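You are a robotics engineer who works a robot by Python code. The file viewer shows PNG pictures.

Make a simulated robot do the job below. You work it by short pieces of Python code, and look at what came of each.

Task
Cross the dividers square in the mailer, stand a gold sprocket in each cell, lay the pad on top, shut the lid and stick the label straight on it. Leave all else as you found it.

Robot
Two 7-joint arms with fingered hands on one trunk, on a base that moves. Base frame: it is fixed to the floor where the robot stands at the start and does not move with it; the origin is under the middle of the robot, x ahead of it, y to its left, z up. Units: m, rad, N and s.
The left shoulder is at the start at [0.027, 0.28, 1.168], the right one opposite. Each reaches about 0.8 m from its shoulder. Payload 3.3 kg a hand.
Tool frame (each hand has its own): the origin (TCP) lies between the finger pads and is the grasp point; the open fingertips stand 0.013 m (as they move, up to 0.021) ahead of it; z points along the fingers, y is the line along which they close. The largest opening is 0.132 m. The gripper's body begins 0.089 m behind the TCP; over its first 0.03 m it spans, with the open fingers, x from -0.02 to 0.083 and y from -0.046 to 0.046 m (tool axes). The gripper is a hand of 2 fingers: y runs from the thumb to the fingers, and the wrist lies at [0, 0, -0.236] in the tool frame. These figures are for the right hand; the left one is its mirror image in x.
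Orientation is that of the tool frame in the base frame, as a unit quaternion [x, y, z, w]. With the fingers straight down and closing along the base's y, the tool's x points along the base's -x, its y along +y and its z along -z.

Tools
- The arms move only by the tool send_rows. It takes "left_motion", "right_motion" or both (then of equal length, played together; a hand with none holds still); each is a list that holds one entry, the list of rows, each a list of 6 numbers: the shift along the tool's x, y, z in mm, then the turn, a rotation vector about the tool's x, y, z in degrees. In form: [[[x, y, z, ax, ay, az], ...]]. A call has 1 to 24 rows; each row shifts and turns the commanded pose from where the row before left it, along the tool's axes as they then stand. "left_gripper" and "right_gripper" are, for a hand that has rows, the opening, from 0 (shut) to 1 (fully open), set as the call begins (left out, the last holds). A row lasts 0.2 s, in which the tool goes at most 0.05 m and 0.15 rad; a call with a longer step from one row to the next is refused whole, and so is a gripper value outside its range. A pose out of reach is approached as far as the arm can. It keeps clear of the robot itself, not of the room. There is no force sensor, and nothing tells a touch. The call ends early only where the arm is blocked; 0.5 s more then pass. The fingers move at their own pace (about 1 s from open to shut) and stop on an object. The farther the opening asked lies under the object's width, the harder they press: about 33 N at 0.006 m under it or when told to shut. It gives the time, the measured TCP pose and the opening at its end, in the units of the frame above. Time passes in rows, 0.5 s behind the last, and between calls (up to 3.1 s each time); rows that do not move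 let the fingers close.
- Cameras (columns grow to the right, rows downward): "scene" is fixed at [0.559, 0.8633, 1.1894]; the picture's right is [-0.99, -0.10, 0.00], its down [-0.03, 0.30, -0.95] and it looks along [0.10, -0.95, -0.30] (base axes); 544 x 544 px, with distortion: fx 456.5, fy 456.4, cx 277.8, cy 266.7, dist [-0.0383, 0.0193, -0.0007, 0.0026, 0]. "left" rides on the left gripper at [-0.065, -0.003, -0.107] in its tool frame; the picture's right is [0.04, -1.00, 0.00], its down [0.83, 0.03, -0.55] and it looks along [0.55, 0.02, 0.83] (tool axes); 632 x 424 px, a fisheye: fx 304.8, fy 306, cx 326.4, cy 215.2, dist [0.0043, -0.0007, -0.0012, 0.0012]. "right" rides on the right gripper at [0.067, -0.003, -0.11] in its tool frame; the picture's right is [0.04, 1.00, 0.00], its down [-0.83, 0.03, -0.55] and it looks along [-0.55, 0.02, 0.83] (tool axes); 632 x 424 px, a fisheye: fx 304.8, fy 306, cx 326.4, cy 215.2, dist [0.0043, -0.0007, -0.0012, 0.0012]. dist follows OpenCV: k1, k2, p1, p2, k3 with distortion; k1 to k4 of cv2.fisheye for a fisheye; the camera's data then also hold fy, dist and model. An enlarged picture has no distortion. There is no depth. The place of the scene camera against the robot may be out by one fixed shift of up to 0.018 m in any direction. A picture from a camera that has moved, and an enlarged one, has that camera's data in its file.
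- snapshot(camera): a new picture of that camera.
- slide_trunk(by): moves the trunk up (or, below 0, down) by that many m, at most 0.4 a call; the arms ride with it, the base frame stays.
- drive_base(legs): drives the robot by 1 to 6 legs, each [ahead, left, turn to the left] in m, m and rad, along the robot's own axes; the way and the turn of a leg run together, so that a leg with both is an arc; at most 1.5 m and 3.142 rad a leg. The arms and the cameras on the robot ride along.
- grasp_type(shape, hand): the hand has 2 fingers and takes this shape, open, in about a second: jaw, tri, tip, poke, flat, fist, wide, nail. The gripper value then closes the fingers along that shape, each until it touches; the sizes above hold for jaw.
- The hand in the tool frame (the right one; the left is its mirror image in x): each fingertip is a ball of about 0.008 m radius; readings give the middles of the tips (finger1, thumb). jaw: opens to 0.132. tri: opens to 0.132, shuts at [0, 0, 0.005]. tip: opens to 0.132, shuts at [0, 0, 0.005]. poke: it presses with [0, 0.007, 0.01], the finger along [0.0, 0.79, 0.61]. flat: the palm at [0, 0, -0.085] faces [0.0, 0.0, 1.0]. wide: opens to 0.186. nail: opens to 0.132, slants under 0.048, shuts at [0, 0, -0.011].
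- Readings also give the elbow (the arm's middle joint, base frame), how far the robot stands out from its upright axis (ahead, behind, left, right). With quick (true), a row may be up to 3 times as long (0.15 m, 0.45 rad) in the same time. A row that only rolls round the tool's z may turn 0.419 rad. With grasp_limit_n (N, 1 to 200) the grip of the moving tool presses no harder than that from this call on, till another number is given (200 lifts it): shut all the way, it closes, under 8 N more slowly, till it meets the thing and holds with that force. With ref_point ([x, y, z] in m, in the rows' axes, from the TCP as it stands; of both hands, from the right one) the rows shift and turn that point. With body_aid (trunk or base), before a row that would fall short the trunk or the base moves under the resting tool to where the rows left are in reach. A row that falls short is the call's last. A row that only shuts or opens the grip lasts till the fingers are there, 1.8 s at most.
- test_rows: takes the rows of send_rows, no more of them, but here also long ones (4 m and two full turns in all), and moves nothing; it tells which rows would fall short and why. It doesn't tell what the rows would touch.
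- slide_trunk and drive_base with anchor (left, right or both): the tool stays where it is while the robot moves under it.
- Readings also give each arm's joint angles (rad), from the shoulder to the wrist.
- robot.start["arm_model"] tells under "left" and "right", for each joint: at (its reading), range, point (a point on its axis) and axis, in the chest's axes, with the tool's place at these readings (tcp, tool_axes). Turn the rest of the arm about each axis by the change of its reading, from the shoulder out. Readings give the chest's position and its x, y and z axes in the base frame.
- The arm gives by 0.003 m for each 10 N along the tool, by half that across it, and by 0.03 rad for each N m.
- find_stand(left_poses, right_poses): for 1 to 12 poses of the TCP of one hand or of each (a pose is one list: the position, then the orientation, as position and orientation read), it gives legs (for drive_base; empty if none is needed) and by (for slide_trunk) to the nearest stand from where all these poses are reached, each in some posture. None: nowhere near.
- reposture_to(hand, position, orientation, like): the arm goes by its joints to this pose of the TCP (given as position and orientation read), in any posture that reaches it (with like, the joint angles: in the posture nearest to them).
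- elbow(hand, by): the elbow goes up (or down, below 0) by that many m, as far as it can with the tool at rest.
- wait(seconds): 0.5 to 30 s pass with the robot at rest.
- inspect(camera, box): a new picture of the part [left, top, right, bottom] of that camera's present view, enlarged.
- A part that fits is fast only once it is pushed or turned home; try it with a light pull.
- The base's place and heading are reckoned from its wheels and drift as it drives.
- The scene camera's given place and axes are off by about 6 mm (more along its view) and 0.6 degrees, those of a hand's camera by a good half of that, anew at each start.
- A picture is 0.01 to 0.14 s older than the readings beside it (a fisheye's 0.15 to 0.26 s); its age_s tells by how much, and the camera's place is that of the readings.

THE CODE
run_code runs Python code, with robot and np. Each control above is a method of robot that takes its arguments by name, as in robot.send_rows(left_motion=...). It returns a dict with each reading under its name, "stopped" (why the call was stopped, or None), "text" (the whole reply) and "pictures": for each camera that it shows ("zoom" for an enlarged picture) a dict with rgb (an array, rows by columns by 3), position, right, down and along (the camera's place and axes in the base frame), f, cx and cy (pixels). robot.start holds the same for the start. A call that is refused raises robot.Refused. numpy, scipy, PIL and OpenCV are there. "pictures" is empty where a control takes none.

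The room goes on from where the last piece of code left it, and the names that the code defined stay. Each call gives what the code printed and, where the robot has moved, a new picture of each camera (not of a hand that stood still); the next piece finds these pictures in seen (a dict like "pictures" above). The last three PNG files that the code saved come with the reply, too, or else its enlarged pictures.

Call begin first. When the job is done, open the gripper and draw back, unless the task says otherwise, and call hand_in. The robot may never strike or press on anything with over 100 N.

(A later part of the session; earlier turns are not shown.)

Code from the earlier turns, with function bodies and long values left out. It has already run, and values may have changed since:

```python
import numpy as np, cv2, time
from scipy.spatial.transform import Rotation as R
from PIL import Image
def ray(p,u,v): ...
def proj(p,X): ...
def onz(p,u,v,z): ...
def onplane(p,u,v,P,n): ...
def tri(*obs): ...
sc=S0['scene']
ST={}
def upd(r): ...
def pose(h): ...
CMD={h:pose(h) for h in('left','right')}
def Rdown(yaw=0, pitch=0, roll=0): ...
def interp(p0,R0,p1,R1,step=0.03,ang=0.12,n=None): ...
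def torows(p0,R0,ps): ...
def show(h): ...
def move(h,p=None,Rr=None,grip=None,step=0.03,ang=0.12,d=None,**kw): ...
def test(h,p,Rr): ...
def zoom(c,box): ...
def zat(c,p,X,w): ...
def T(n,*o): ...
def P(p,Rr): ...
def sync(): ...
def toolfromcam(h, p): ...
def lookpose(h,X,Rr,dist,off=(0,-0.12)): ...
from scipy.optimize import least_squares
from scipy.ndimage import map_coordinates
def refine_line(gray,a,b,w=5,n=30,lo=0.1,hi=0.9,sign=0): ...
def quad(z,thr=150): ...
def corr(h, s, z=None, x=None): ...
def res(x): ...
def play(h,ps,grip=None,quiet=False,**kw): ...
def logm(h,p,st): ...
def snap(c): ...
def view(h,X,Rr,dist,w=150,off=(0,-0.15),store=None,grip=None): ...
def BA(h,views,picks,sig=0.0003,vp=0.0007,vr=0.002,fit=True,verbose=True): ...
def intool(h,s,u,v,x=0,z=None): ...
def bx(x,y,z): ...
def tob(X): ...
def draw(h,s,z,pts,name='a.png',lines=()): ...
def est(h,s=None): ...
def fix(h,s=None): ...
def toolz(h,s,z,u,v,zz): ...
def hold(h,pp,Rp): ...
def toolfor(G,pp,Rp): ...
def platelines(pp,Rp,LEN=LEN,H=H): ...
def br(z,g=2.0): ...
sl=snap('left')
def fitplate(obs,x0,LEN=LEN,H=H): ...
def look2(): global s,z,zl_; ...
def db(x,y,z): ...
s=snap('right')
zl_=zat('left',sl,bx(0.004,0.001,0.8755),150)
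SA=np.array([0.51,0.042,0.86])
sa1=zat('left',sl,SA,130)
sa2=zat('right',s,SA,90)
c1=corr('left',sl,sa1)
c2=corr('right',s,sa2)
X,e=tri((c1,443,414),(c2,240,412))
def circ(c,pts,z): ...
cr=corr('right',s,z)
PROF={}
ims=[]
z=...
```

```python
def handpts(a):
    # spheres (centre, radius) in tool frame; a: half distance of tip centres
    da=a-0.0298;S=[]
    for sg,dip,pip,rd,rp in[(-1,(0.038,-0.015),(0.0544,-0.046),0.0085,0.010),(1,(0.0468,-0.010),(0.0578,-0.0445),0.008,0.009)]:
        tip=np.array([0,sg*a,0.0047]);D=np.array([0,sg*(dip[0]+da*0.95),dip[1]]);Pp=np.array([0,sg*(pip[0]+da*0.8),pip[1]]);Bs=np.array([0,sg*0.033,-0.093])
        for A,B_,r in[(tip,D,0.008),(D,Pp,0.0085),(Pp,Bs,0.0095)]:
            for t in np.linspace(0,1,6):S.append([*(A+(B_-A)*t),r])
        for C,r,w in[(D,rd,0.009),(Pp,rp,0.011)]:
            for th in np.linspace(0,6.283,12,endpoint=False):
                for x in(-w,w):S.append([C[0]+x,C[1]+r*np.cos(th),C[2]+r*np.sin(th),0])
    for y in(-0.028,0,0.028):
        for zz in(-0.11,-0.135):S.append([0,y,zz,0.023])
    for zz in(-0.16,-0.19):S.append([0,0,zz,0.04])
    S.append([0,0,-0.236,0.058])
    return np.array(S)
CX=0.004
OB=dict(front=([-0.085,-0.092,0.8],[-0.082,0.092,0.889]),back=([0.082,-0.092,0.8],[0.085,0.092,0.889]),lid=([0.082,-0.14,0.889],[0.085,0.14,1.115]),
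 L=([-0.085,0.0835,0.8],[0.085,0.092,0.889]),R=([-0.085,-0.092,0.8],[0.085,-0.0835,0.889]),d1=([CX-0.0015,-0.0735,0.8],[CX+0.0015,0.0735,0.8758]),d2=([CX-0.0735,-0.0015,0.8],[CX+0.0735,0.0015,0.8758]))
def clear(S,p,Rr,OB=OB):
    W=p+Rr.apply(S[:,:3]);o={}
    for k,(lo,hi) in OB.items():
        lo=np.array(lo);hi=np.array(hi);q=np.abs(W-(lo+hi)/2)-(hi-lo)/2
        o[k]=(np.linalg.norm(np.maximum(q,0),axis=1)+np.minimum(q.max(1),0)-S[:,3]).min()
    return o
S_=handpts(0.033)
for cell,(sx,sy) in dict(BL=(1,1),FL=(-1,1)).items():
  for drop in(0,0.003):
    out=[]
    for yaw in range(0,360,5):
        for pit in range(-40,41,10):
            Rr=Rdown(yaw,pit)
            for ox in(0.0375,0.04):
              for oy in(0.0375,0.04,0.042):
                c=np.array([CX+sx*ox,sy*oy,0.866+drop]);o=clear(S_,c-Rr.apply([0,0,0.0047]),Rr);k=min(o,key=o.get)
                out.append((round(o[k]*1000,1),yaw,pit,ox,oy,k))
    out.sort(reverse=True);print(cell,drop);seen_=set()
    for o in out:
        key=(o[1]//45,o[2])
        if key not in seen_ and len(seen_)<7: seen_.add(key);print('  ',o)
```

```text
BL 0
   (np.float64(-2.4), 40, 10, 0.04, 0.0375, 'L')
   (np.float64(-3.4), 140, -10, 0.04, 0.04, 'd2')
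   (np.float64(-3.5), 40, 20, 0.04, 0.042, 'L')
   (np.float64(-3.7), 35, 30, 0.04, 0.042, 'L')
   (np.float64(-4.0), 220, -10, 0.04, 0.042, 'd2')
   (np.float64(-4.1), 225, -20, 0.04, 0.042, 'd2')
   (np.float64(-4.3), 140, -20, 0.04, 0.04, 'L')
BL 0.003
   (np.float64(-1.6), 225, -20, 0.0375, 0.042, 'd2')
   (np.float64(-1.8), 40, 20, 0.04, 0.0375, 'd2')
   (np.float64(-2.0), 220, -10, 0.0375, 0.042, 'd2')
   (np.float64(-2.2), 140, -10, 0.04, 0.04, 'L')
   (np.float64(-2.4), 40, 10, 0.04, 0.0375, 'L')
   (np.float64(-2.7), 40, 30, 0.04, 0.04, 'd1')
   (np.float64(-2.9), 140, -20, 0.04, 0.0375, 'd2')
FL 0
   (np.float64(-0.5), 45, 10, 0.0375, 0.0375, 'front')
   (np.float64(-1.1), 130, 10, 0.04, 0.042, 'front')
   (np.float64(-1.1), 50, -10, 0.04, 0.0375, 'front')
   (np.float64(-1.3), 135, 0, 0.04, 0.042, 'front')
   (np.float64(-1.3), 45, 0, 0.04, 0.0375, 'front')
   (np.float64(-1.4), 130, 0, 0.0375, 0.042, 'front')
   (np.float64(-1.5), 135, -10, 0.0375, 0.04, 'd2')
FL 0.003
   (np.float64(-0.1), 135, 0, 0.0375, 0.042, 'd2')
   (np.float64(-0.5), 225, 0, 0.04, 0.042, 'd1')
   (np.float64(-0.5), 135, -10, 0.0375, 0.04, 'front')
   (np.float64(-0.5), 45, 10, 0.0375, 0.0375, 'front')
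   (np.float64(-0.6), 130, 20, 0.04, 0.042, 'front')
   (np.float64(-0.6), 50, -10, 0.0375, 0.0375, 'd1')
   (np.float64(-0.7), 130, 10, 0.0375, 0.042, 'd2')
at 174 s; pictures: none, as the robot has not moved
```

```python
def projN(p,X):
    X=np.atleast_2d(X)-p['position'];c=np.c_[X@p['right'],X@p['down'],X@p['along']]
    assert 'model' not in p
    return np.c_[p['cx']+p['f']*c[:,0]/c[:,2],p['cy']+p['f']*c[:,1]/c[:,2]]
ZT=0.867
def findsp(c,X0,zt=ZT,rng=0.012,mask=None):
    im=cv2.GaussianBlur(c['rgb'].astype(np.float32),(0,0),1.0);g=im.mean(2)
    th=np.linspace(0,2*np.pi,72,endpoint=False);U=np.c_[np.cos(th),np.sin(th),0*th]
    def val(X,r):
        q=projN(c,X+U*r);return map_coordinates(g,[q[:,1],q[:,0]],order=1,mode='nearest')
    def score(X):
        return np.minimum(np.abs(val(X,0.0168)-val(X,0.0153)),30).mean()+np.minimum(np.abs(val(X,0.0222)-val(X,0.0237)),30).mean()-np.minimum(np.abs(val(X,0.018)-val(X,0.021)),30).mean()
    X=np.array([X0[0],X0[1],zt])
    for rg,st in[(rng,0.0008),(0.001,0.0002)]:
        G=[X+[a,b,0] for a in np.arange(-rg,rg+1e-6,st) for b in np.arange(-rg,rg+1e-6,st)];sc_=[score(x) for x in G];X=G[int(np.argmax(sc_))]
    im=np.ascontiguousarray(br(c,1.3))
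    for r in(0.0162,0.023):
        for q in projN(c,X+U[::3]*r):cv2.circle(im,(int(round(q[0])),int(round(q[1]))),1,(255,0,0),-1)
    return X,max(sc_),im
def seesp(h,X0,zt=ZT,w=170,rng=0.012,name='a.png'):
    upd(robot.wait(seconds=0.5));s=snap(h);z=zat(h,corr(h,s),[X0[0],X0[1],zt],w)
    X,sc_,im=findsp(corr(h,s,z),X0,zt,rng);t,Rt=toolfromcam(h,s)
    print('sprocket',X,'score',round(sc_,1),'tool',t,'rel',np.round((X-t)*1000,1))
    if name:Image.fromarray(im).save(name)
    return X,s,im
fix('left')
RA=Rdown(139,0)
move('left',[0.515,0.06,1.0],RA,grip=0.55)
move('left',[0.515,0.042,0.905],RA)
XA,s,_=seesp('left',[0.515,0.042]);print(ST['left_joint angles'])
```

```text
fix left [ 2.8  2.6 -1.9] [ 0.07 -0.17  0.42]
left p [0.5104 0.0559 1.0033] err mm [-4.6 -4.1  3.3] rot err [-0.19 -0.17 -0.14] open 0.0727 t 177.3
left p [0.5115 0.0418 0.9078] err mm [-3.5 -0.2  2.8] rot err [-0.12 -0.32 -0.29] open 0.0727 t 178.6
sprocket [0.514  0.0418 0.867 ] score 53.4 tool [0.5124 0.0394 0.906 ] rel [  1.6   2.4 -39. ]
[1.932, 0.429, -2.203, 2.211, -1.002, -0.016, 0.897]
at 179 s; pictures: scene, left, a.png
```

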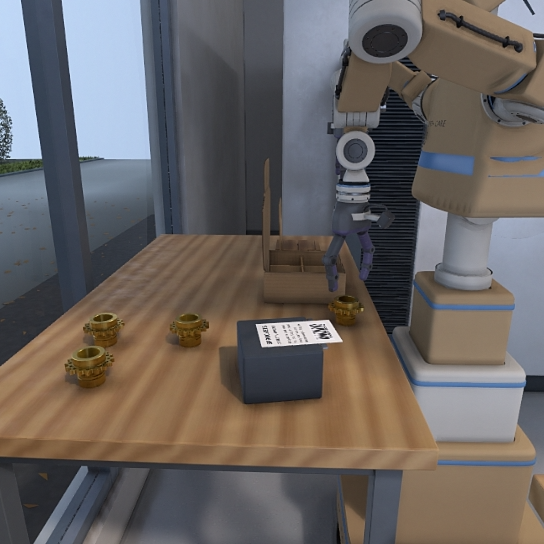

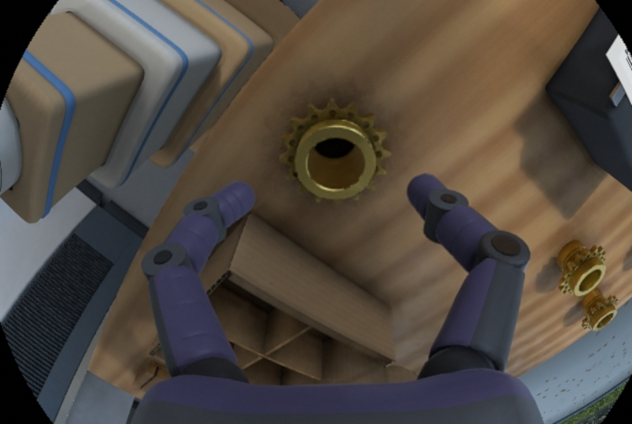

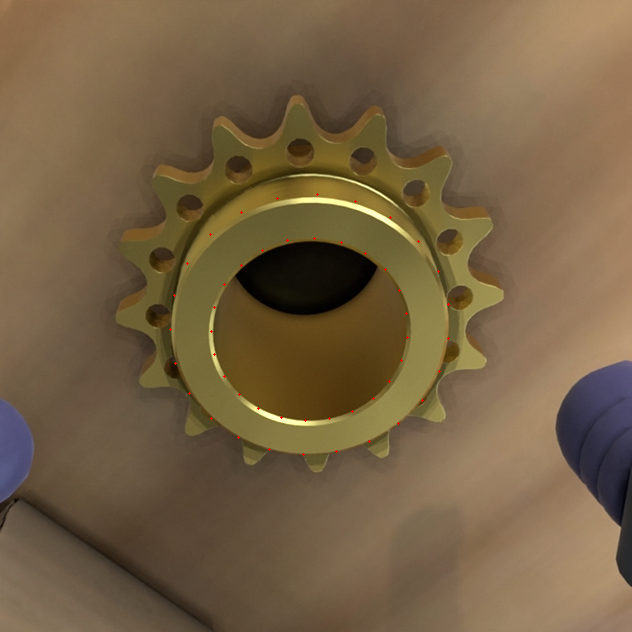

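```python
def rel_move(h,s,target,Rr=None,**kw):
    # target: wanted true TCP; s: last picture (tool pose in the same picture's frame)
    t,Rt=toolfromcam(h,s);p,R0=CMD[h]
    return move(h,p+(np.array(target)-t),Rr,**kw)
def tcp_for(tipc,Rr): return np.array(tipc)-Rr.apply([0,0,0.0047])
rel_move('left',s,tcp_for([XA[0],XA[1],0.872],RA),grip=0.46,step=0.012)
XA,s,im1=seesp('left',XA,rng=0.004,w=190)
rel_move('left',s,tcp_for([XA[0],XA[1],0.8628],RA),step=0.004)
XA,s,im2=seesp('left',XA,rng=0.004,w=190)
play('left',[CMD['left']]*4,grip=0.0);print(ST['left_fingertips'])
XA,s,im3=seesp('left',XA,rng=0.004,w=190)
Image.fromarray(np.hstack([im2,im3])).save('a.png')
```

```text
left p [0.5126 0.0425 0.8773] err mm [-4.  -1.9  1.6] rot err [-0.12 -0.32 -0.25] open 0.0598 t 180.2
sprocket [0.5134 0.044  0.867 ] score 51.5 tool [0.5135 0.0425 0.8746] rel [-0.1  1.5 -7.6]
left p [0.5135 0.0432 0.8683] err mm [-3.  -2.7 -0.3] rot err [-0.23 -0.28 -0.4 ] open 0.0599 t 181.3
sprocket [0.5156 0.0416 0.867 ] score 53.5 tool [0.5147 0.0419 0.869 ] rel [ 0.9 -0.3 -2. ]
left p [0.5137 0.0432 0.8684] err mm [-2.8 -2.7 -0.2] rot err [-0.19 -0.17 -0.4 ] open 0.0414 t 183.7
[[-0.0003, 0.0284, 0.005], [-0.0003, -0.0275, 0.0039]]
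sprocket [0.5152 0.041  0.867 ] score 47.7 tool [0.5147 0.0421 0.8687] rel [ 0.5 -1.1 -1.7]
at 184 s; pictures: scene, left, a.png
```

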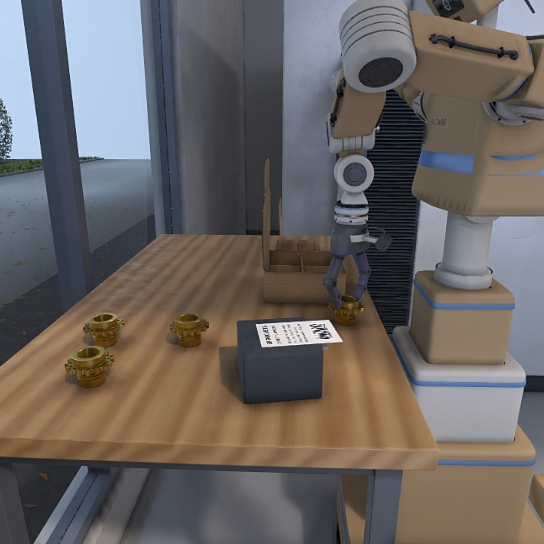

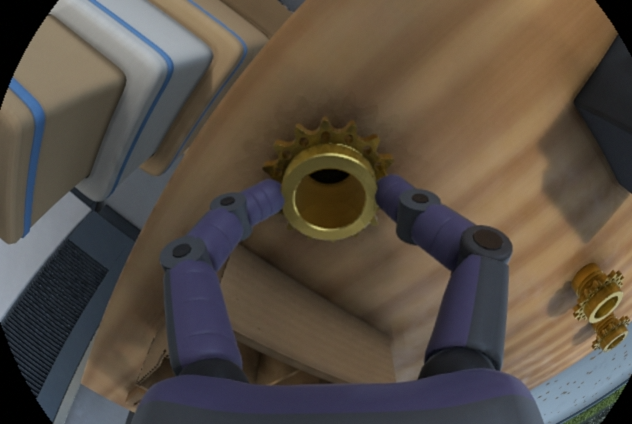

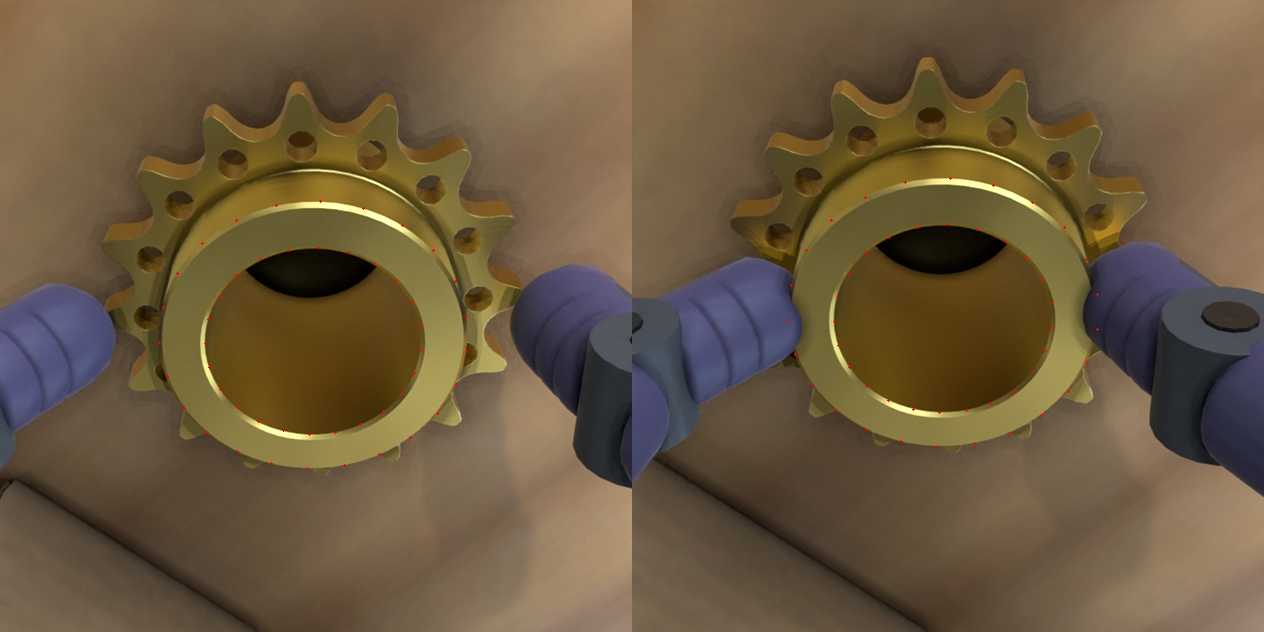

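```python
z=zoom('scene',[305,255,395,345]);Image.fromarray(br(z,1.5)).save('a.png')
```

```text
at 184 s; pictures: a.png
```

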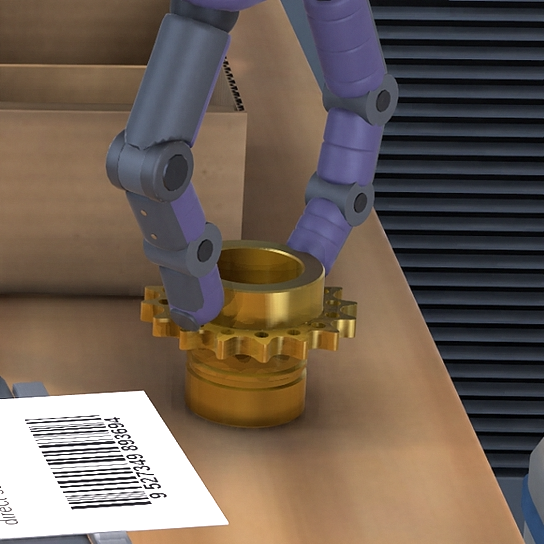

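```python
gA=est('left',s);print(gA[0])
move('left',d=[0,0,0.012],step=0.004)
move('left',d=[0,0,0.075],step=0.012)
print(ST['left_fingertips'])
upd(robot.wait(seconds=0.5));s=snap('left');t,Rt=toolfromcam('left',s)
X,s,im=seesp('left',t,zt=t[2]-0.0022,rng=0.005,w=190)
z=zoom('scene',[305,215,395,305])
Image.fromarray(np.hstack([im,cv2.resize(br(z,1.5),(632,632))])).save('a.png')
```

```text
[0.5142 0.0426 0.8685]
left p [0.5151 0.0429 0.8823] err mm [-1.4 -3.   1.7] rot err [-0.19 -0.17 -0.4 ] open 0.041 t 185.3
left p [0.5132 0.0428 0.9576] err mm [-3.3 -3.1  2. ] rot err [-0.15 -0.07 -0.4 ] open 0.0407 t 187.2
[[-0.0003, 0.0284, 0.005], [0.0008, -0.0256, 0.004]]
sprocket [0.5152 0.0391 0.955 ] score 34.3 tool [0.5142 0.0413 0.9571] rel [ 1.  -2.2 -2.1]
at 188 s; pictures: scene, left, a.png
```

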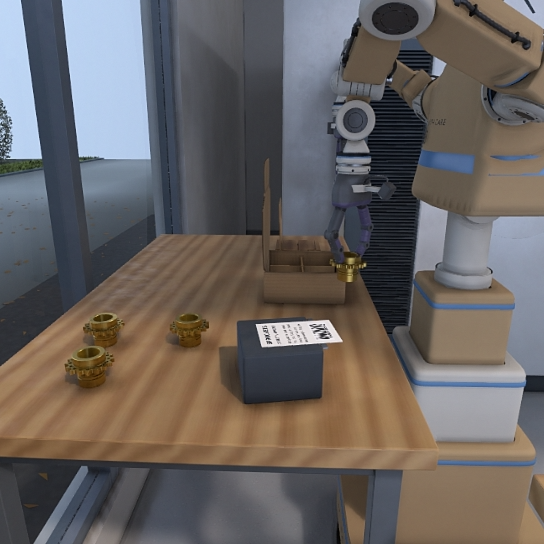

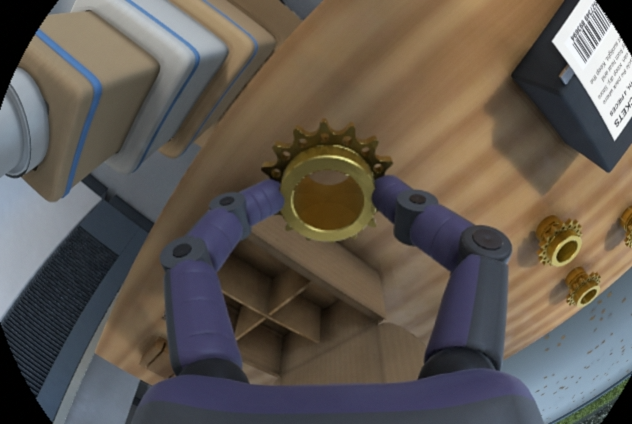

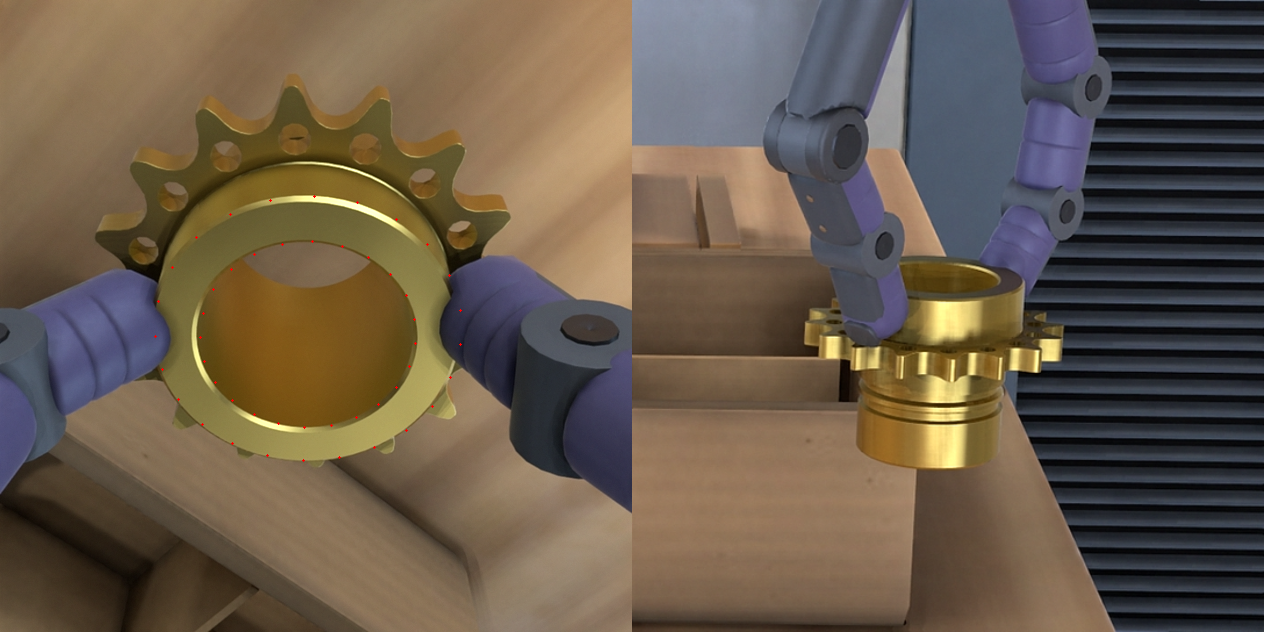

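```python
fix('left',s)
move('left',bx(CX-0.0395,0.041,0.957),RA,step=0.015)
move('left',bx(CX-0.0395,0.041,0.912),RA,step=0.012)
def cellcheck(h,name='a.png'):
    upd(robot.wait(seconds=0.5));s=snap(h);z=zoom(h,[150,40,500,390]);t,Rt=toolfromcam(h,s)
    print('tool in box frame',tob(t),tob(pose(h)[0]))
    L=[(bx(CX,-0.0735,0.8755),bx(CX,0.0735,0.8755)),(bx(CX-0.0735,0,0.8755),bx(CX+0.0735,0,0.8755))]
    C=[bx(a*0.082,b*0.0835,0.8886) for a,b in[(1,1),(1,-1),(-1,-1),(-1,1)]];L+=[(C[i-1],C[i]) for i in range(4)]
    zz=dict(z);zz['rgb']=br(z,1.7);draw(h,s,zz,[],name,L);return s,z
s,z=cellcheck('left')
```

```text
fix left [-2.8 -4.   2. ] [-0.17 -0.14 -0.28]
left p [ 0.5684 -0.097   0.957 ] err mm [ 1.5 -0.2  0. ] rot err [-0.03  0.25 -0.29] open 0.0406 t 191.3
left p [ 0.5676 -0.0948  0.913 ] err mm [0.7 2.  1. ] rot err [-0.03  0.25 -0.29] open 0.0406 t 192.5
tool in box frame [-0.0344  0.0413  0.9128] [-0.0342  0.0427  0.9133]
at 193 s; pictures: scene, left, a.png
```

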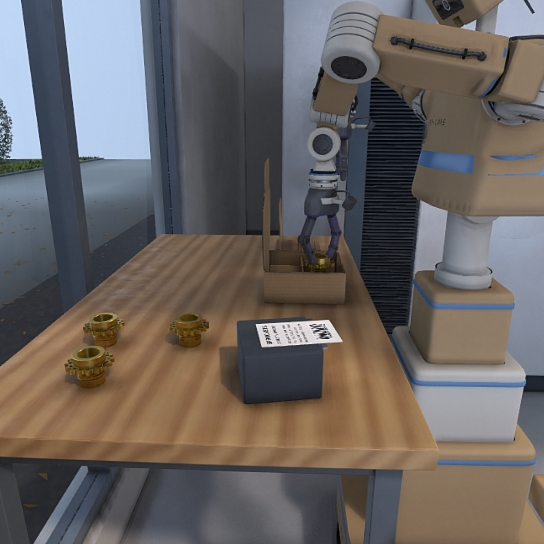

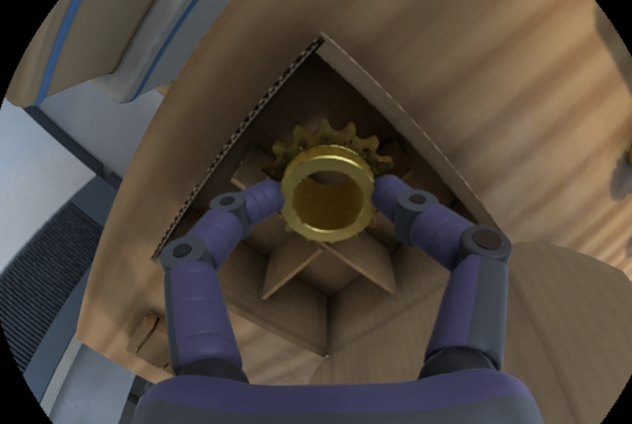

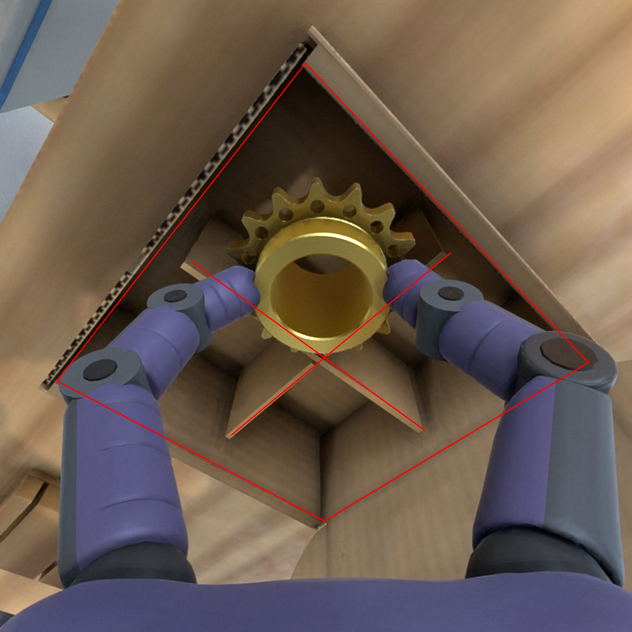

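```python
t,_=toolfromcam('left',s);t=(t+pose('left')[0])/2
move('left',d=db(-0.001,0,0.885-t[2]),step=0.007)
move('left',d=db(0,0,0.8728-0.885),step=0.003)
s,z=cellcheck('left','b.png')
play('left',[CMD['left']]*3,grip=0.385);print(ST['left_fingertips'])
s,z=cellcheck('left')
```

```text
left p [ 0.5668 -0.0965  0.884 ] err mm [0.9 0.3 0. ] rot err [-0.03  0.25 -0.29] open 0.0407 t 194.3
left p [ 0.5668 -0.0967  0.8737] err mm [0.9 0.1 1.9] rot err [-0.03  0.25 -0.29] open 0.0407 t 195.6
tool in box frame [-0.0343  0.0394  0.8737] [-0.0355  0.0412  0.8738]
left p [ 0.567  -0.0966  0.8736] err mm [1.1 0.2 1.8] rot err [-0.13  0.29 -0.29] open 0.0508 t 197.5
[[0.0005, 0.0327, 0.0053], [0.0012, -0.0335, 0.0035]]
tool in box frame [-0.0342  0.0395  0.8734] [-0.0354  0.0412  0.8736]
at 198 s; pictures: scene, left, b.png, a.png
```

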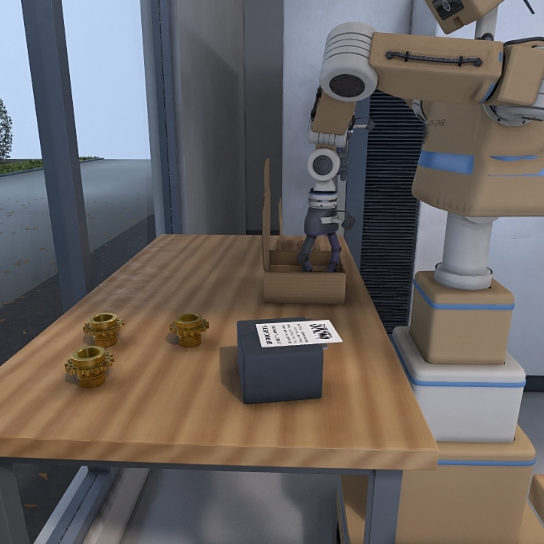

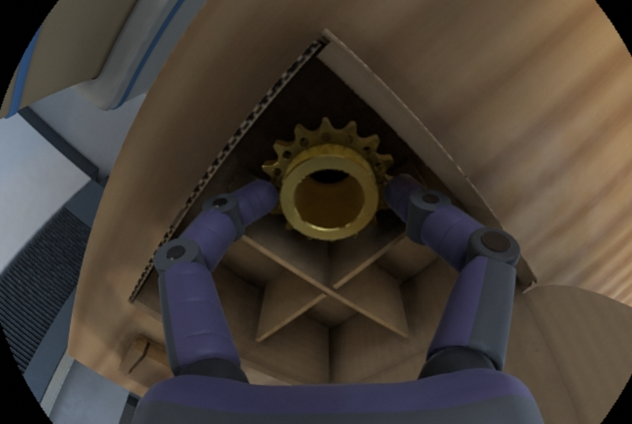

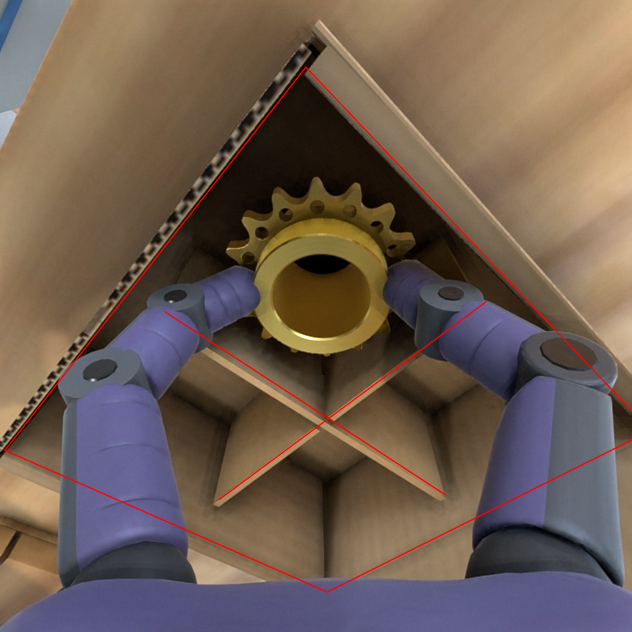

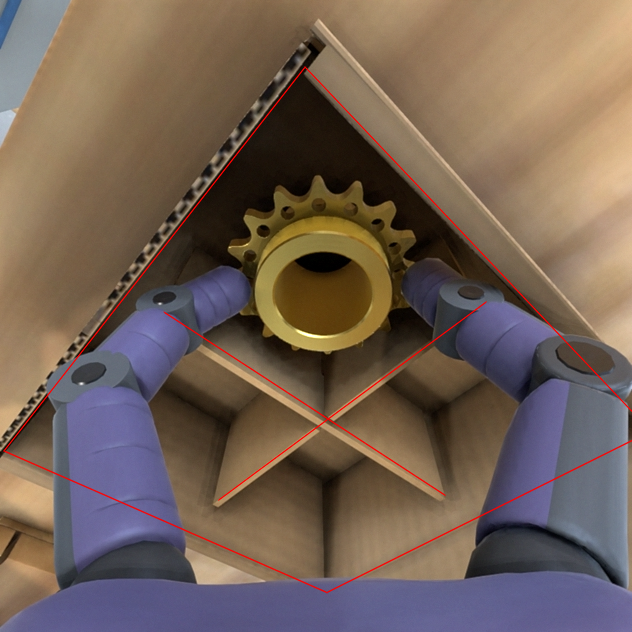

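```python
move('left',d=[0,0,0.04],step=0.008)
move('left',bx(-0.03,0.16,1.03),RA)
SP={'B':np.array([0.791,0.158]),'C':np.array([0.942,0.174]),'D':np.array([0.899,0.304])}
upd(robot.wait(seconds=0.5));s=snap('left')
poses=[P([*SP['B'],0.87],Rdown(180,-15)),P([*SP['C'],0.87],Rdown(180,-20)),P([*SP['D'],0.87],Rdown(190,-15)),P([*SP['C'],0.96],Rdown(180,-20)),
 P(bx(0.043,0.04,0.873),Rdown(144,-15)),P(bx(0.043,-0.04,0.873),Rdown(144,-20)),P(bx(-0.035,-0.04,0.873),Rdown(139,-15))]
print(robot.find_stand(left_poses=poses)['text']);print(ST['robot x, y, heading'],ST['chest position'])
```

```text
left p [ 0.5682 -0.0952  0.913 ] err mm [2.3 1.6 1.2] rot err [-0.13  0.29 -0.29] open 0.0507 t 199.5
left p [0.5658 0.0241 1.0292] err mm [ 1.7  1.8 -0.8] rot err [0.15 0.07 0.11] open 0.0507 t 201.7
legs: [[0.075, 0.075, 0.0], [0.0, 0.0, -0.524]]
by: 0.0
[0.2312, -0.1947, 0.069] [0.237, -0.1909, 1.2498]
at 202 s; pictures: scene, left
```

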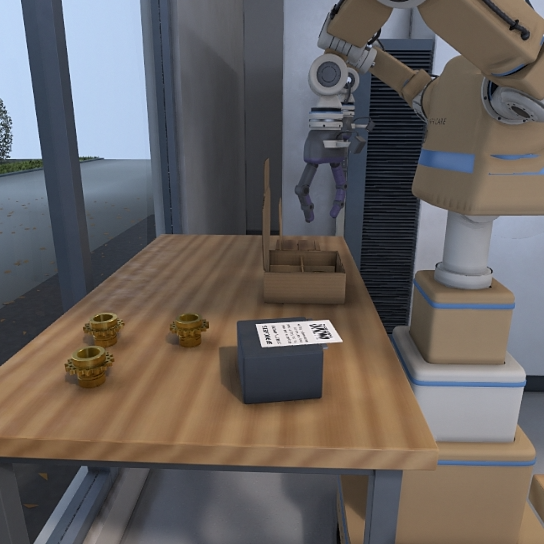

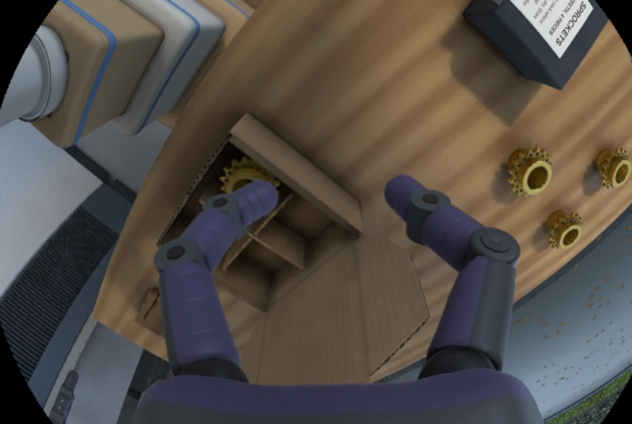

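```python
AM=robot.start['arm_model']
def chest(st=None):
    st=st or ST;return np.array(st['chest position']),R.from_matrix(np.array(st['chest axes']).T)
def fk(h,q,ch=None,full=False):
    m=AM[h];c,Rc=ch or chest();Rm=np.eye(3);t=np.zeros(3);pts=[]
    for i in range(7):
        p=np.array(m['point'][i]);a=np.array(m['axis'][i]);a=a/np.linalg.norm(a);pts.append(c+Rc.apply(Rm@p+t))
        Ri=R.from_rotvec(a*(q[i]-m['at'][i])).as_matrix();t=t+Rm@(p-Ri@p);Rm=Rm@Ri
    P_=c+Rc.apply(Rm@np.array(m['tcp'])+t);Rt=Rc*R.from_matrix(Rm@np.array(m['tool_axes']).T)
    return (P_,Rt,np.array(pts)) if full else (P_,Rt)
for h in('left','right'):
    a,b=fk(h,ST[h+'_joint angles']);print(h,a-pose(h)[0],(b.inv()*pose(h)[1]).as_rotvec(degrees=True))
def ik(h,p,Rr,q0=None,ch=None):
    q0=np.array(ST[h+'_joint angles'] if q0 is None else q0);rg=np.array(AM[h]['range']);lo,hi=rg[:,0]+0.02,rg[:,1]-0.02
    def res(q):
        a,b=fk(h,q,ch);return np.r_[(a-p),(b.inv()*Rr).as_rotvec()*0.2,(q-q0)*0.001]
    o=least_squares(res,np.clip(q0,lo+1e-4,hi-1e-4),bounds=(lo,hi),max_nfev=60);return o.x,np.linalg.norm(o.fun[:6])
def chest_at(x,y,hd,z):
    Rc=R.from_euler('z',hd)*R.from_euler('y',0.017);return np.array([x+0.007*np.cos(hd),y+0.007*np.sin(hd),z]),Rc
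for z_ in(1.25,1.2):
    ch=chest_at(0.26,-0.04,-0.55,z_)
    print([ (round(ik('left',np.array(p[:3]),R.from_quat(p[3:]),ch=ch)[1],4)) for p in poses])
move('left',[0.5,0.25,1.06],Rdown(170,0))
r=upd(robot.drive_base(legs=[[0.04,0.153,0.0],[0,0,-0.62]]));sync();print(ST['robot x, y, heading'],ST['left_position'],ST['right_position'])
```

```text
left [-0.0031 -0.0023  0.003 ] [-0.2916 -0.2135 -0.0654]
right [-0.0037 -0.0008  0.0021] [0.0235 0.208  0.0115]
[np.float64(0.0), np.float64(0.0), np.float64(0.0), np.float64(0.0), np.float64(0.0), np.float64(0.0), np.float64(0.0)]
[np.float64(0.0), np.float64(0.0), np.float64(0.0), np.float64(0.0), np.float64(0.0), np.float64(0.0), np.float64(0.0)]
left p [0.499  0.2523 1.0638] err mm [-1.   2.3  3.8] rot err [0.14 0.33 0.1 ] open 0.0507 t 205.0
[0.2583, -0.0346, -0.561] [0.7381, 0.1647, 1.0631] [0.3601, -0.3903, 1.0603]
at 208 s; pictures: scene, right, left
```

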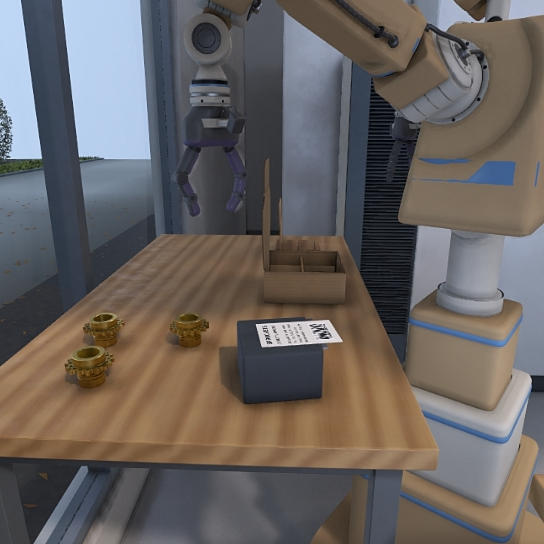

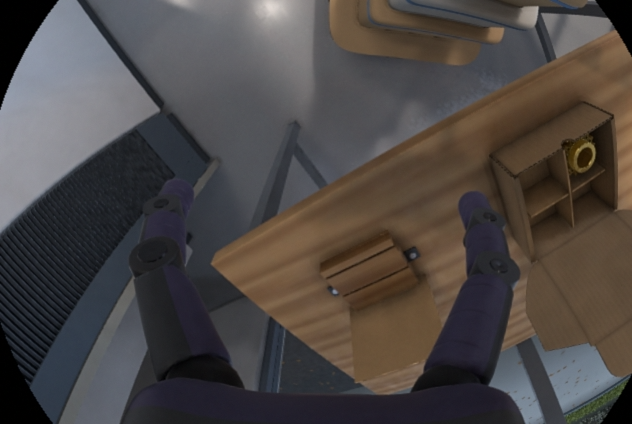

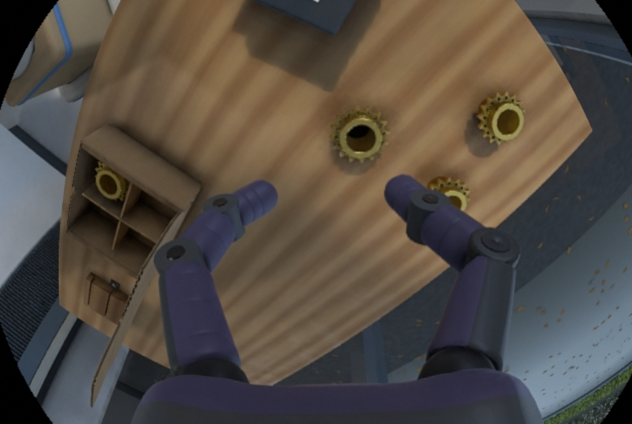

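```python
upd(robot.wait(seconds=0.5));s=snap('left')
for k,uv in dict(B=(361,136),D=(508,122),C=(455,203)).items():
    SP[k]=onz(corr('left',s),*uv,ZT)[:2];print(k,SP[k])
def approach(X0,Rr,h='left'):
    move(h,tcp_for([X0[0],X0[1],0.97],Rr),Rr,grip=0.55)
    move(h,tcp_for([X0[0],X0[1],0.90],Rr),Rr,step=0.02)
    X,s,im0=seesp(h,X0,rng=0.012,name=None)
    rel_move(h,s,tcp_for([X[0],X[1],0.872],Rr),grip=0.46,step=0.01)
    X,s,im1=seesp(h,X,rng=0.005,w=190,name=None)
    rel_move(h,s,tcp_for([X[0],X[1],0.8622],Rr),step=0.004)
    X,s,im2=seesp(h,X,rng=0.004,w=190,name=None)
    print('tip centre',toolfromcam(h,s)[0]+Rr.apply([0,0,0.0047]),'off',np.round((X-toolfromcam(h,s)[0]-Rr.apply([0,0,0.0047]))*1000,1),ST[h+'_joint angles'])
    z=zat('scene',sc,X,90)
    Image.fromarray(np.hstack([im2,cv2.resize(br(z,1.4),(632,632))])).save('a.png')
    return X,s
RB=Rdown(165,-15)
X,s=approach(SP['B'],RB)
```

```text
B [0.7895 0.1607]
D [0.9033 0.2994]
C [0.9412 0.1819]
left p [0.7893 0.1611 0.9744] err mm [ 1.   0.1 -0.1] rot err [-0.21  0.1  -0.07] open 0.071 t 210.1
left p [0.7912 0.1598 0.9026] err mm [ 2.9 -1.2 -1.9] rot err [0.   0.06 0.07] open 0.071 t 211.4
sprocket [0.7881 0.1639 0.867 ] score 59.2 tool [0.7908 0.1589 0.9024] rel [ -2.6   5.  -35.4]
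left p [0.7852 0.1678 0.8805] err mm [0.7 1.4 1.9] rot err [-0.11  0.08  0.05] open 0.0599 t 212.9
sprocket [0.7889 0.1643 0.867 ] score 58.0 tool [0.7856 0.1673 0.8783] rel [  3.3  -3.  -11.3]
left p [0.7863 0.1641 0.8676] err mm [-0.4  0.4  0.5] rot err [-0.11  0.08  0.05] open 0.0604 t 214.6
sprocket [0.7893 0.1647 0.867 ] score 57.0 tool [0.7874 0.1639 0.8664] rel [1.9 0.8 0.6]
tip centre [0.7886 0.1636 0.8619] off [0.7 1.2 5.1] [1.803, 1.285, -2.187, 2.065, -1.035, -0.361, 0.997]
at 215 s; pictures: scene, left, a.png
```

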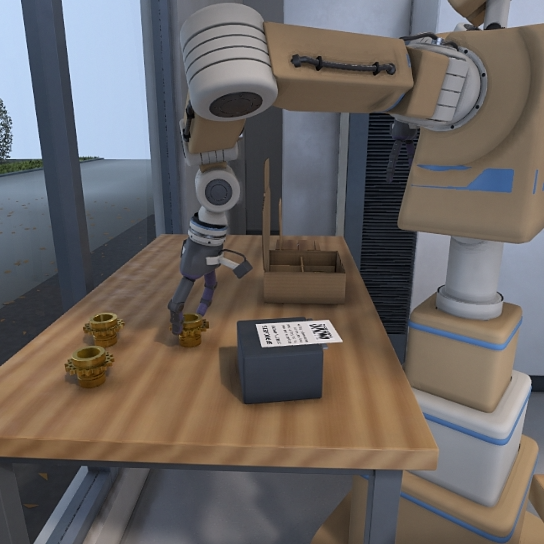

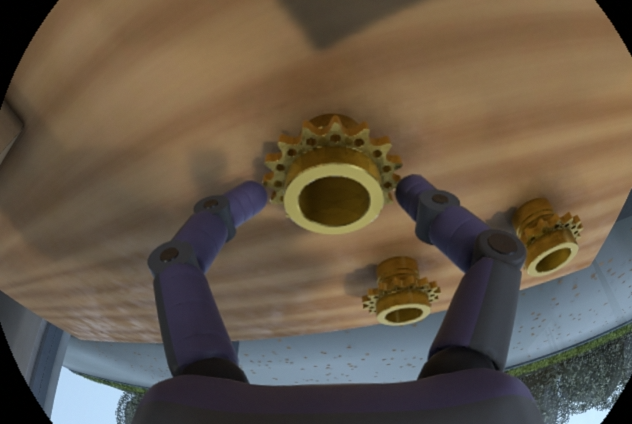

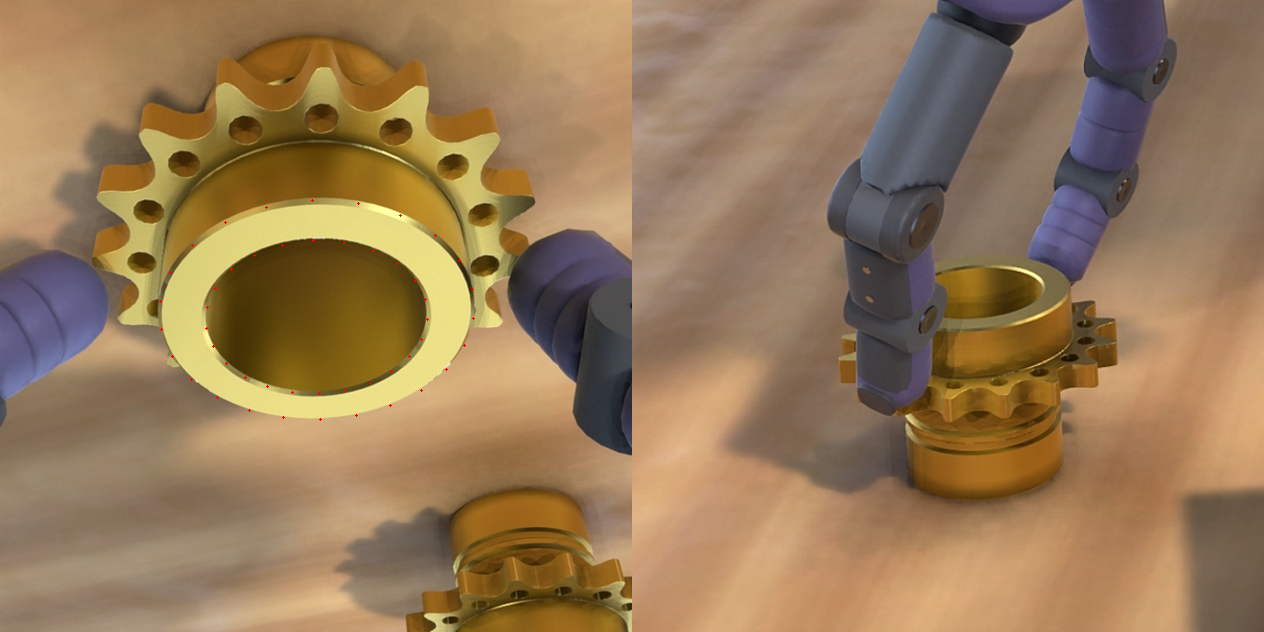

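```python
def grab(h='left'):
    play(h,[CMD[h]]*4,grip=0.0);print(ST[h+'_fingertips'])
    upd(robot.wait(seconds=0.5));s=snap(h);g=est(h,s);z0=zoom(h,[235,100,425,290])
    move(h,d=[0,0,0.012],step=0.004);move(h,d=[0,0,0.08],step=0.012)
    upd(robot.wait(seconds=0.5));s=snap(h);z1=zoom(h,[235,100,425,290]);fix(h,s)
    Image.fromarray(np.hstack([br(z0,1.3),br(z1,1.3)])).save('b.png');return g
gB=grab();print(gB[0])
def path(h,wps,step=0.02,ang=0.08,**kw):
    ps=[];p,Rr=CMD[h]
    for q,Rq in wps:
        ps+=interp(p,Rr,np.array(q,float),Rq,step,ang);p,Rr=ps[-1]
    return play(h,ps,**kw)
RBL=Rdown(144,-15)
assert ST['left_opening']>0.036
path('left',[(bx(0.1,0.26,0.98),RB),(bx(-0.01,0.2,0.98),RBL),(bx(0.0,0.05,0.97),RBL),(bx(0.03,0.04,0.96),RBL)])
s,z=cellcheck('left')
```

```text
left p [0.7856 0.1632 0.8676] err mm [-1.1 -0.5  0.5] rot err [-0.35 -0.    0.02] open 0.0486 t 216.2
[[0.0003, 0.0333, 0.0047], [-0.0005, -0.0317, 0.004]]
left p [0.7871 0.1643 0.8789] err mm [ 0.4  0.6 -0.2] rot err [-0.24 -0.02  0.04] open 0.0485 t 217.9
left p [0.7839 0.162  0.9589] err mm [-2.8 -1.7 -0.2] rot err [-0.24 -0.02  0.04] open 0.0485 t 219.9
fix left [-2.2 -0.4 -0.6] [-0.14  0.09  0.13]
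[0.7864 0.1634 0.8677]
NOTE {'left hand out of reach, approached as far as the arm can': 'row 5 (row 5: joint 3, 4 at its end (1 is at the shoulder); short by 0.011 m and 0.0 rad)'}
left p [0.7138 0.1402 0.9735] err mm [ 81.5 233.4  13.5] rot err [  5.76  -0.15 -20.29] open 0.0483 t 221.9
tool in box frame [0.1281 0.2665 0.9739] [0.1275 0.2669 0.9735]
at 222 s; pictures: scene, left, b.png, a.png
```

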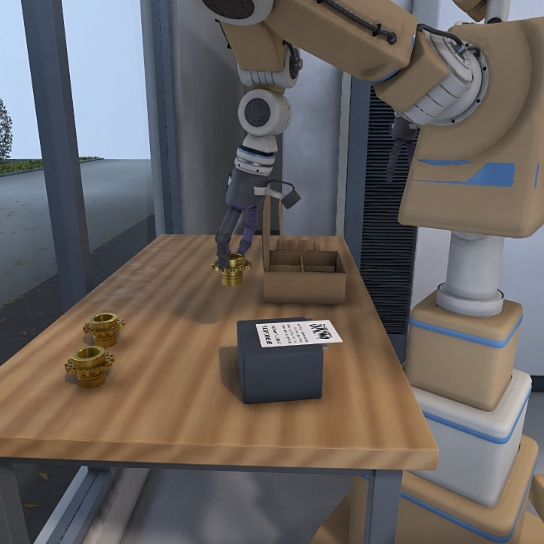

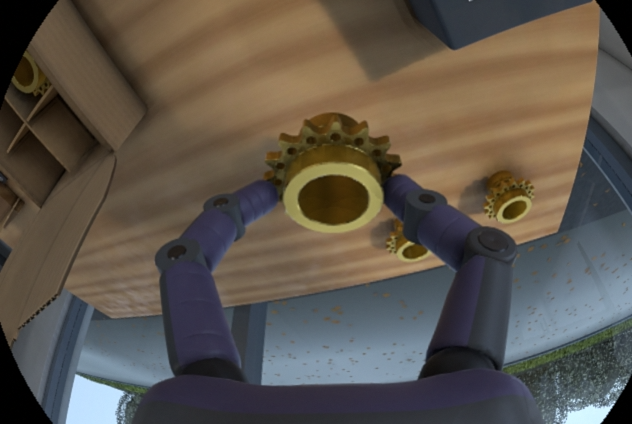

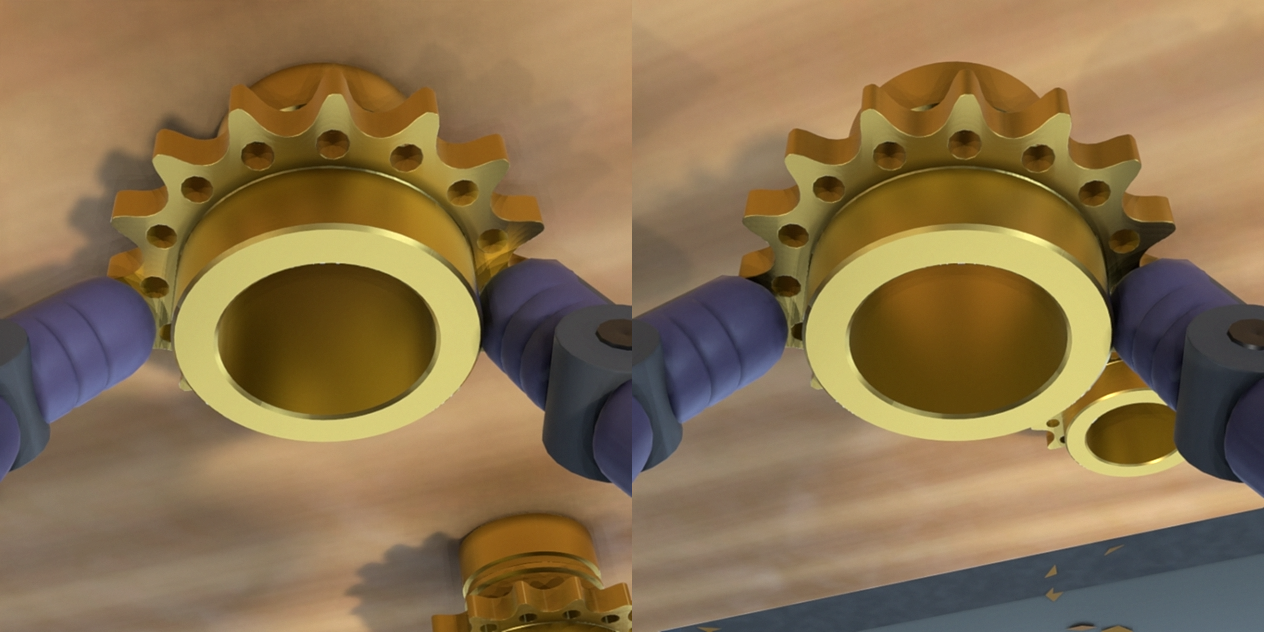

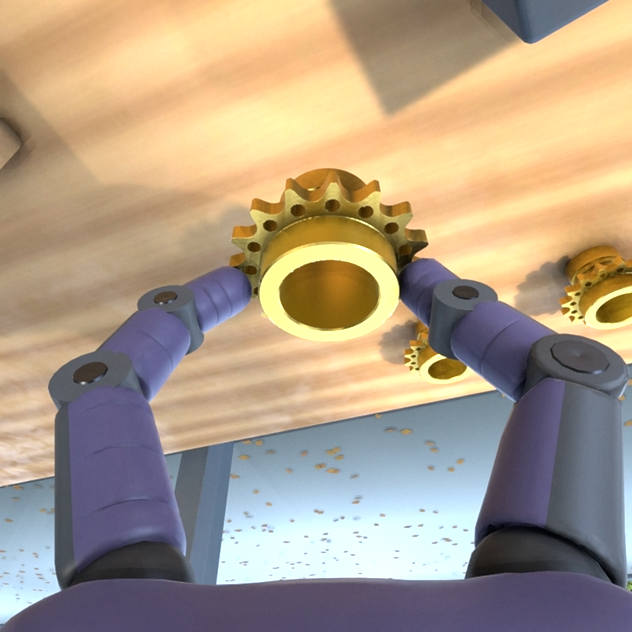

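```python
path('left',[(gB[0]+[0,0,0.08],gB[1]),(gB[0]+[0,0,0.015],gB[1])]);fix('left')
move('left',gB[0]+[0,0,0.0005],gB[1],step=0.004)
play('left',[CMD['left']]*3,grip=0.47)
move('left',d=[0,0,0.03],step=0.01)
def chk(h,wps,ch=None,start=None,q0=None,step=0.03):
    p,Rr=start or CMD[h];q=np.array(ST[h+'_joint angles']) if q0 is None else q0;out=[]
    for w,Rw in wps:
        e=0;mx=0
        for a,b in interp(p,Rr,np.array(w,float),Rw,step,0.15):
            q,e_=ik(h,a,b,q,ch);e=max(e,e_);mx=max(mx,q[3])
        p,Rr=np.array(w,float),Rw;out.append((round(e*1000,1),round(float(mx),2),round(float(q[3]),2)))
    return out,q
x_,y_,h_=ST['robot x, y, heading']
RC=Rdown(180,-20)
for z_ in(1.30,1.35,1.40):
    ch=chest_at(x_,y_,h_,z_)
    print(z_,chk('left',[(tcp_for([*SP['C'],0.863],RC),RC),([*SP['C'],0.955],RC),(bx(0.12,0.24,0.955),Rdown(165,-20)),(bx(0.0,0.17,0.955),Rdown(144,-20)),(bx(0.0,0.05,0.955),Rdown(144,-20)),(bx(0.043,-0.04,0.955),Rdown(144,-20)),(bx(0.043,-0.04,0.872),Rdown(144,-20))],ch)[0])
```

```text
left p [0.7877 0.1631 0.8838] err mm [ 1.3 -0.3  1.1] rot err [-0.1  -0.22 -0.18] open 0.048 t 224.6
fix left [ 2.5 -0.7  0.9] [ 0.05 -0.12 -0.18]
left p [0.7855 0.1626 0.8675] err mm [-0.9 -0.8 -0.7] rot err [-0.29 -0.2   0.38] open 0.0482 t 226.4
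left p [0.7856 0.1639 0.8672] err mm [-0.8  0.5 -1. ] rot err [-0.29 -0.2   0.38] open 0.0631 t 227.7
left p [0.7863 0.1637 0.8987] err mm [-0.1  0.3  0.5] rot err [-0.4  -0.19  0.37] open 0.0631 t 228.7
1.3 [(np.float64(0.0), 1.86, 1.2), (np.float64(0.0), 1.36, 1.36), (np.float64(0.0), 2.45, 2.45), (np.float64(33.7), 2.49, 2.49), (np.float64(17.6), 2.49, 2.29), (np.float64(0.0), 2.19, 1.87), (np.float64(0.0), 1.82, 1.69)]
1.35 [(np.float64(0.0), 1.74, 1.04), (np.float64(0.0), 1.28, 1.28), (np.float64(0.0), 2.32, 2.32), (np.float64(6.1), 2.49, 2.49), (np.float64(0.0), 2.45, 2.17), (np.float64(0.0), 2.07, 1.75), (np.float64(0.0), 1.68, 1.52)]
1.4 [(np.float64(0.0), 1.59, 0.78), (np.float64(0.0), 1.16, 1.16), (np.float64(0.0), 2.17, 2.17), (np.float64(0.0), 2.34, 2.34), (np.float64(0.0), 2.27, 2.0), (np.float64(0.0), 1.9, 1.57), (np.float64(0.0), 1.49, 1.29)]
at 229 s; pictures: scene, left
```

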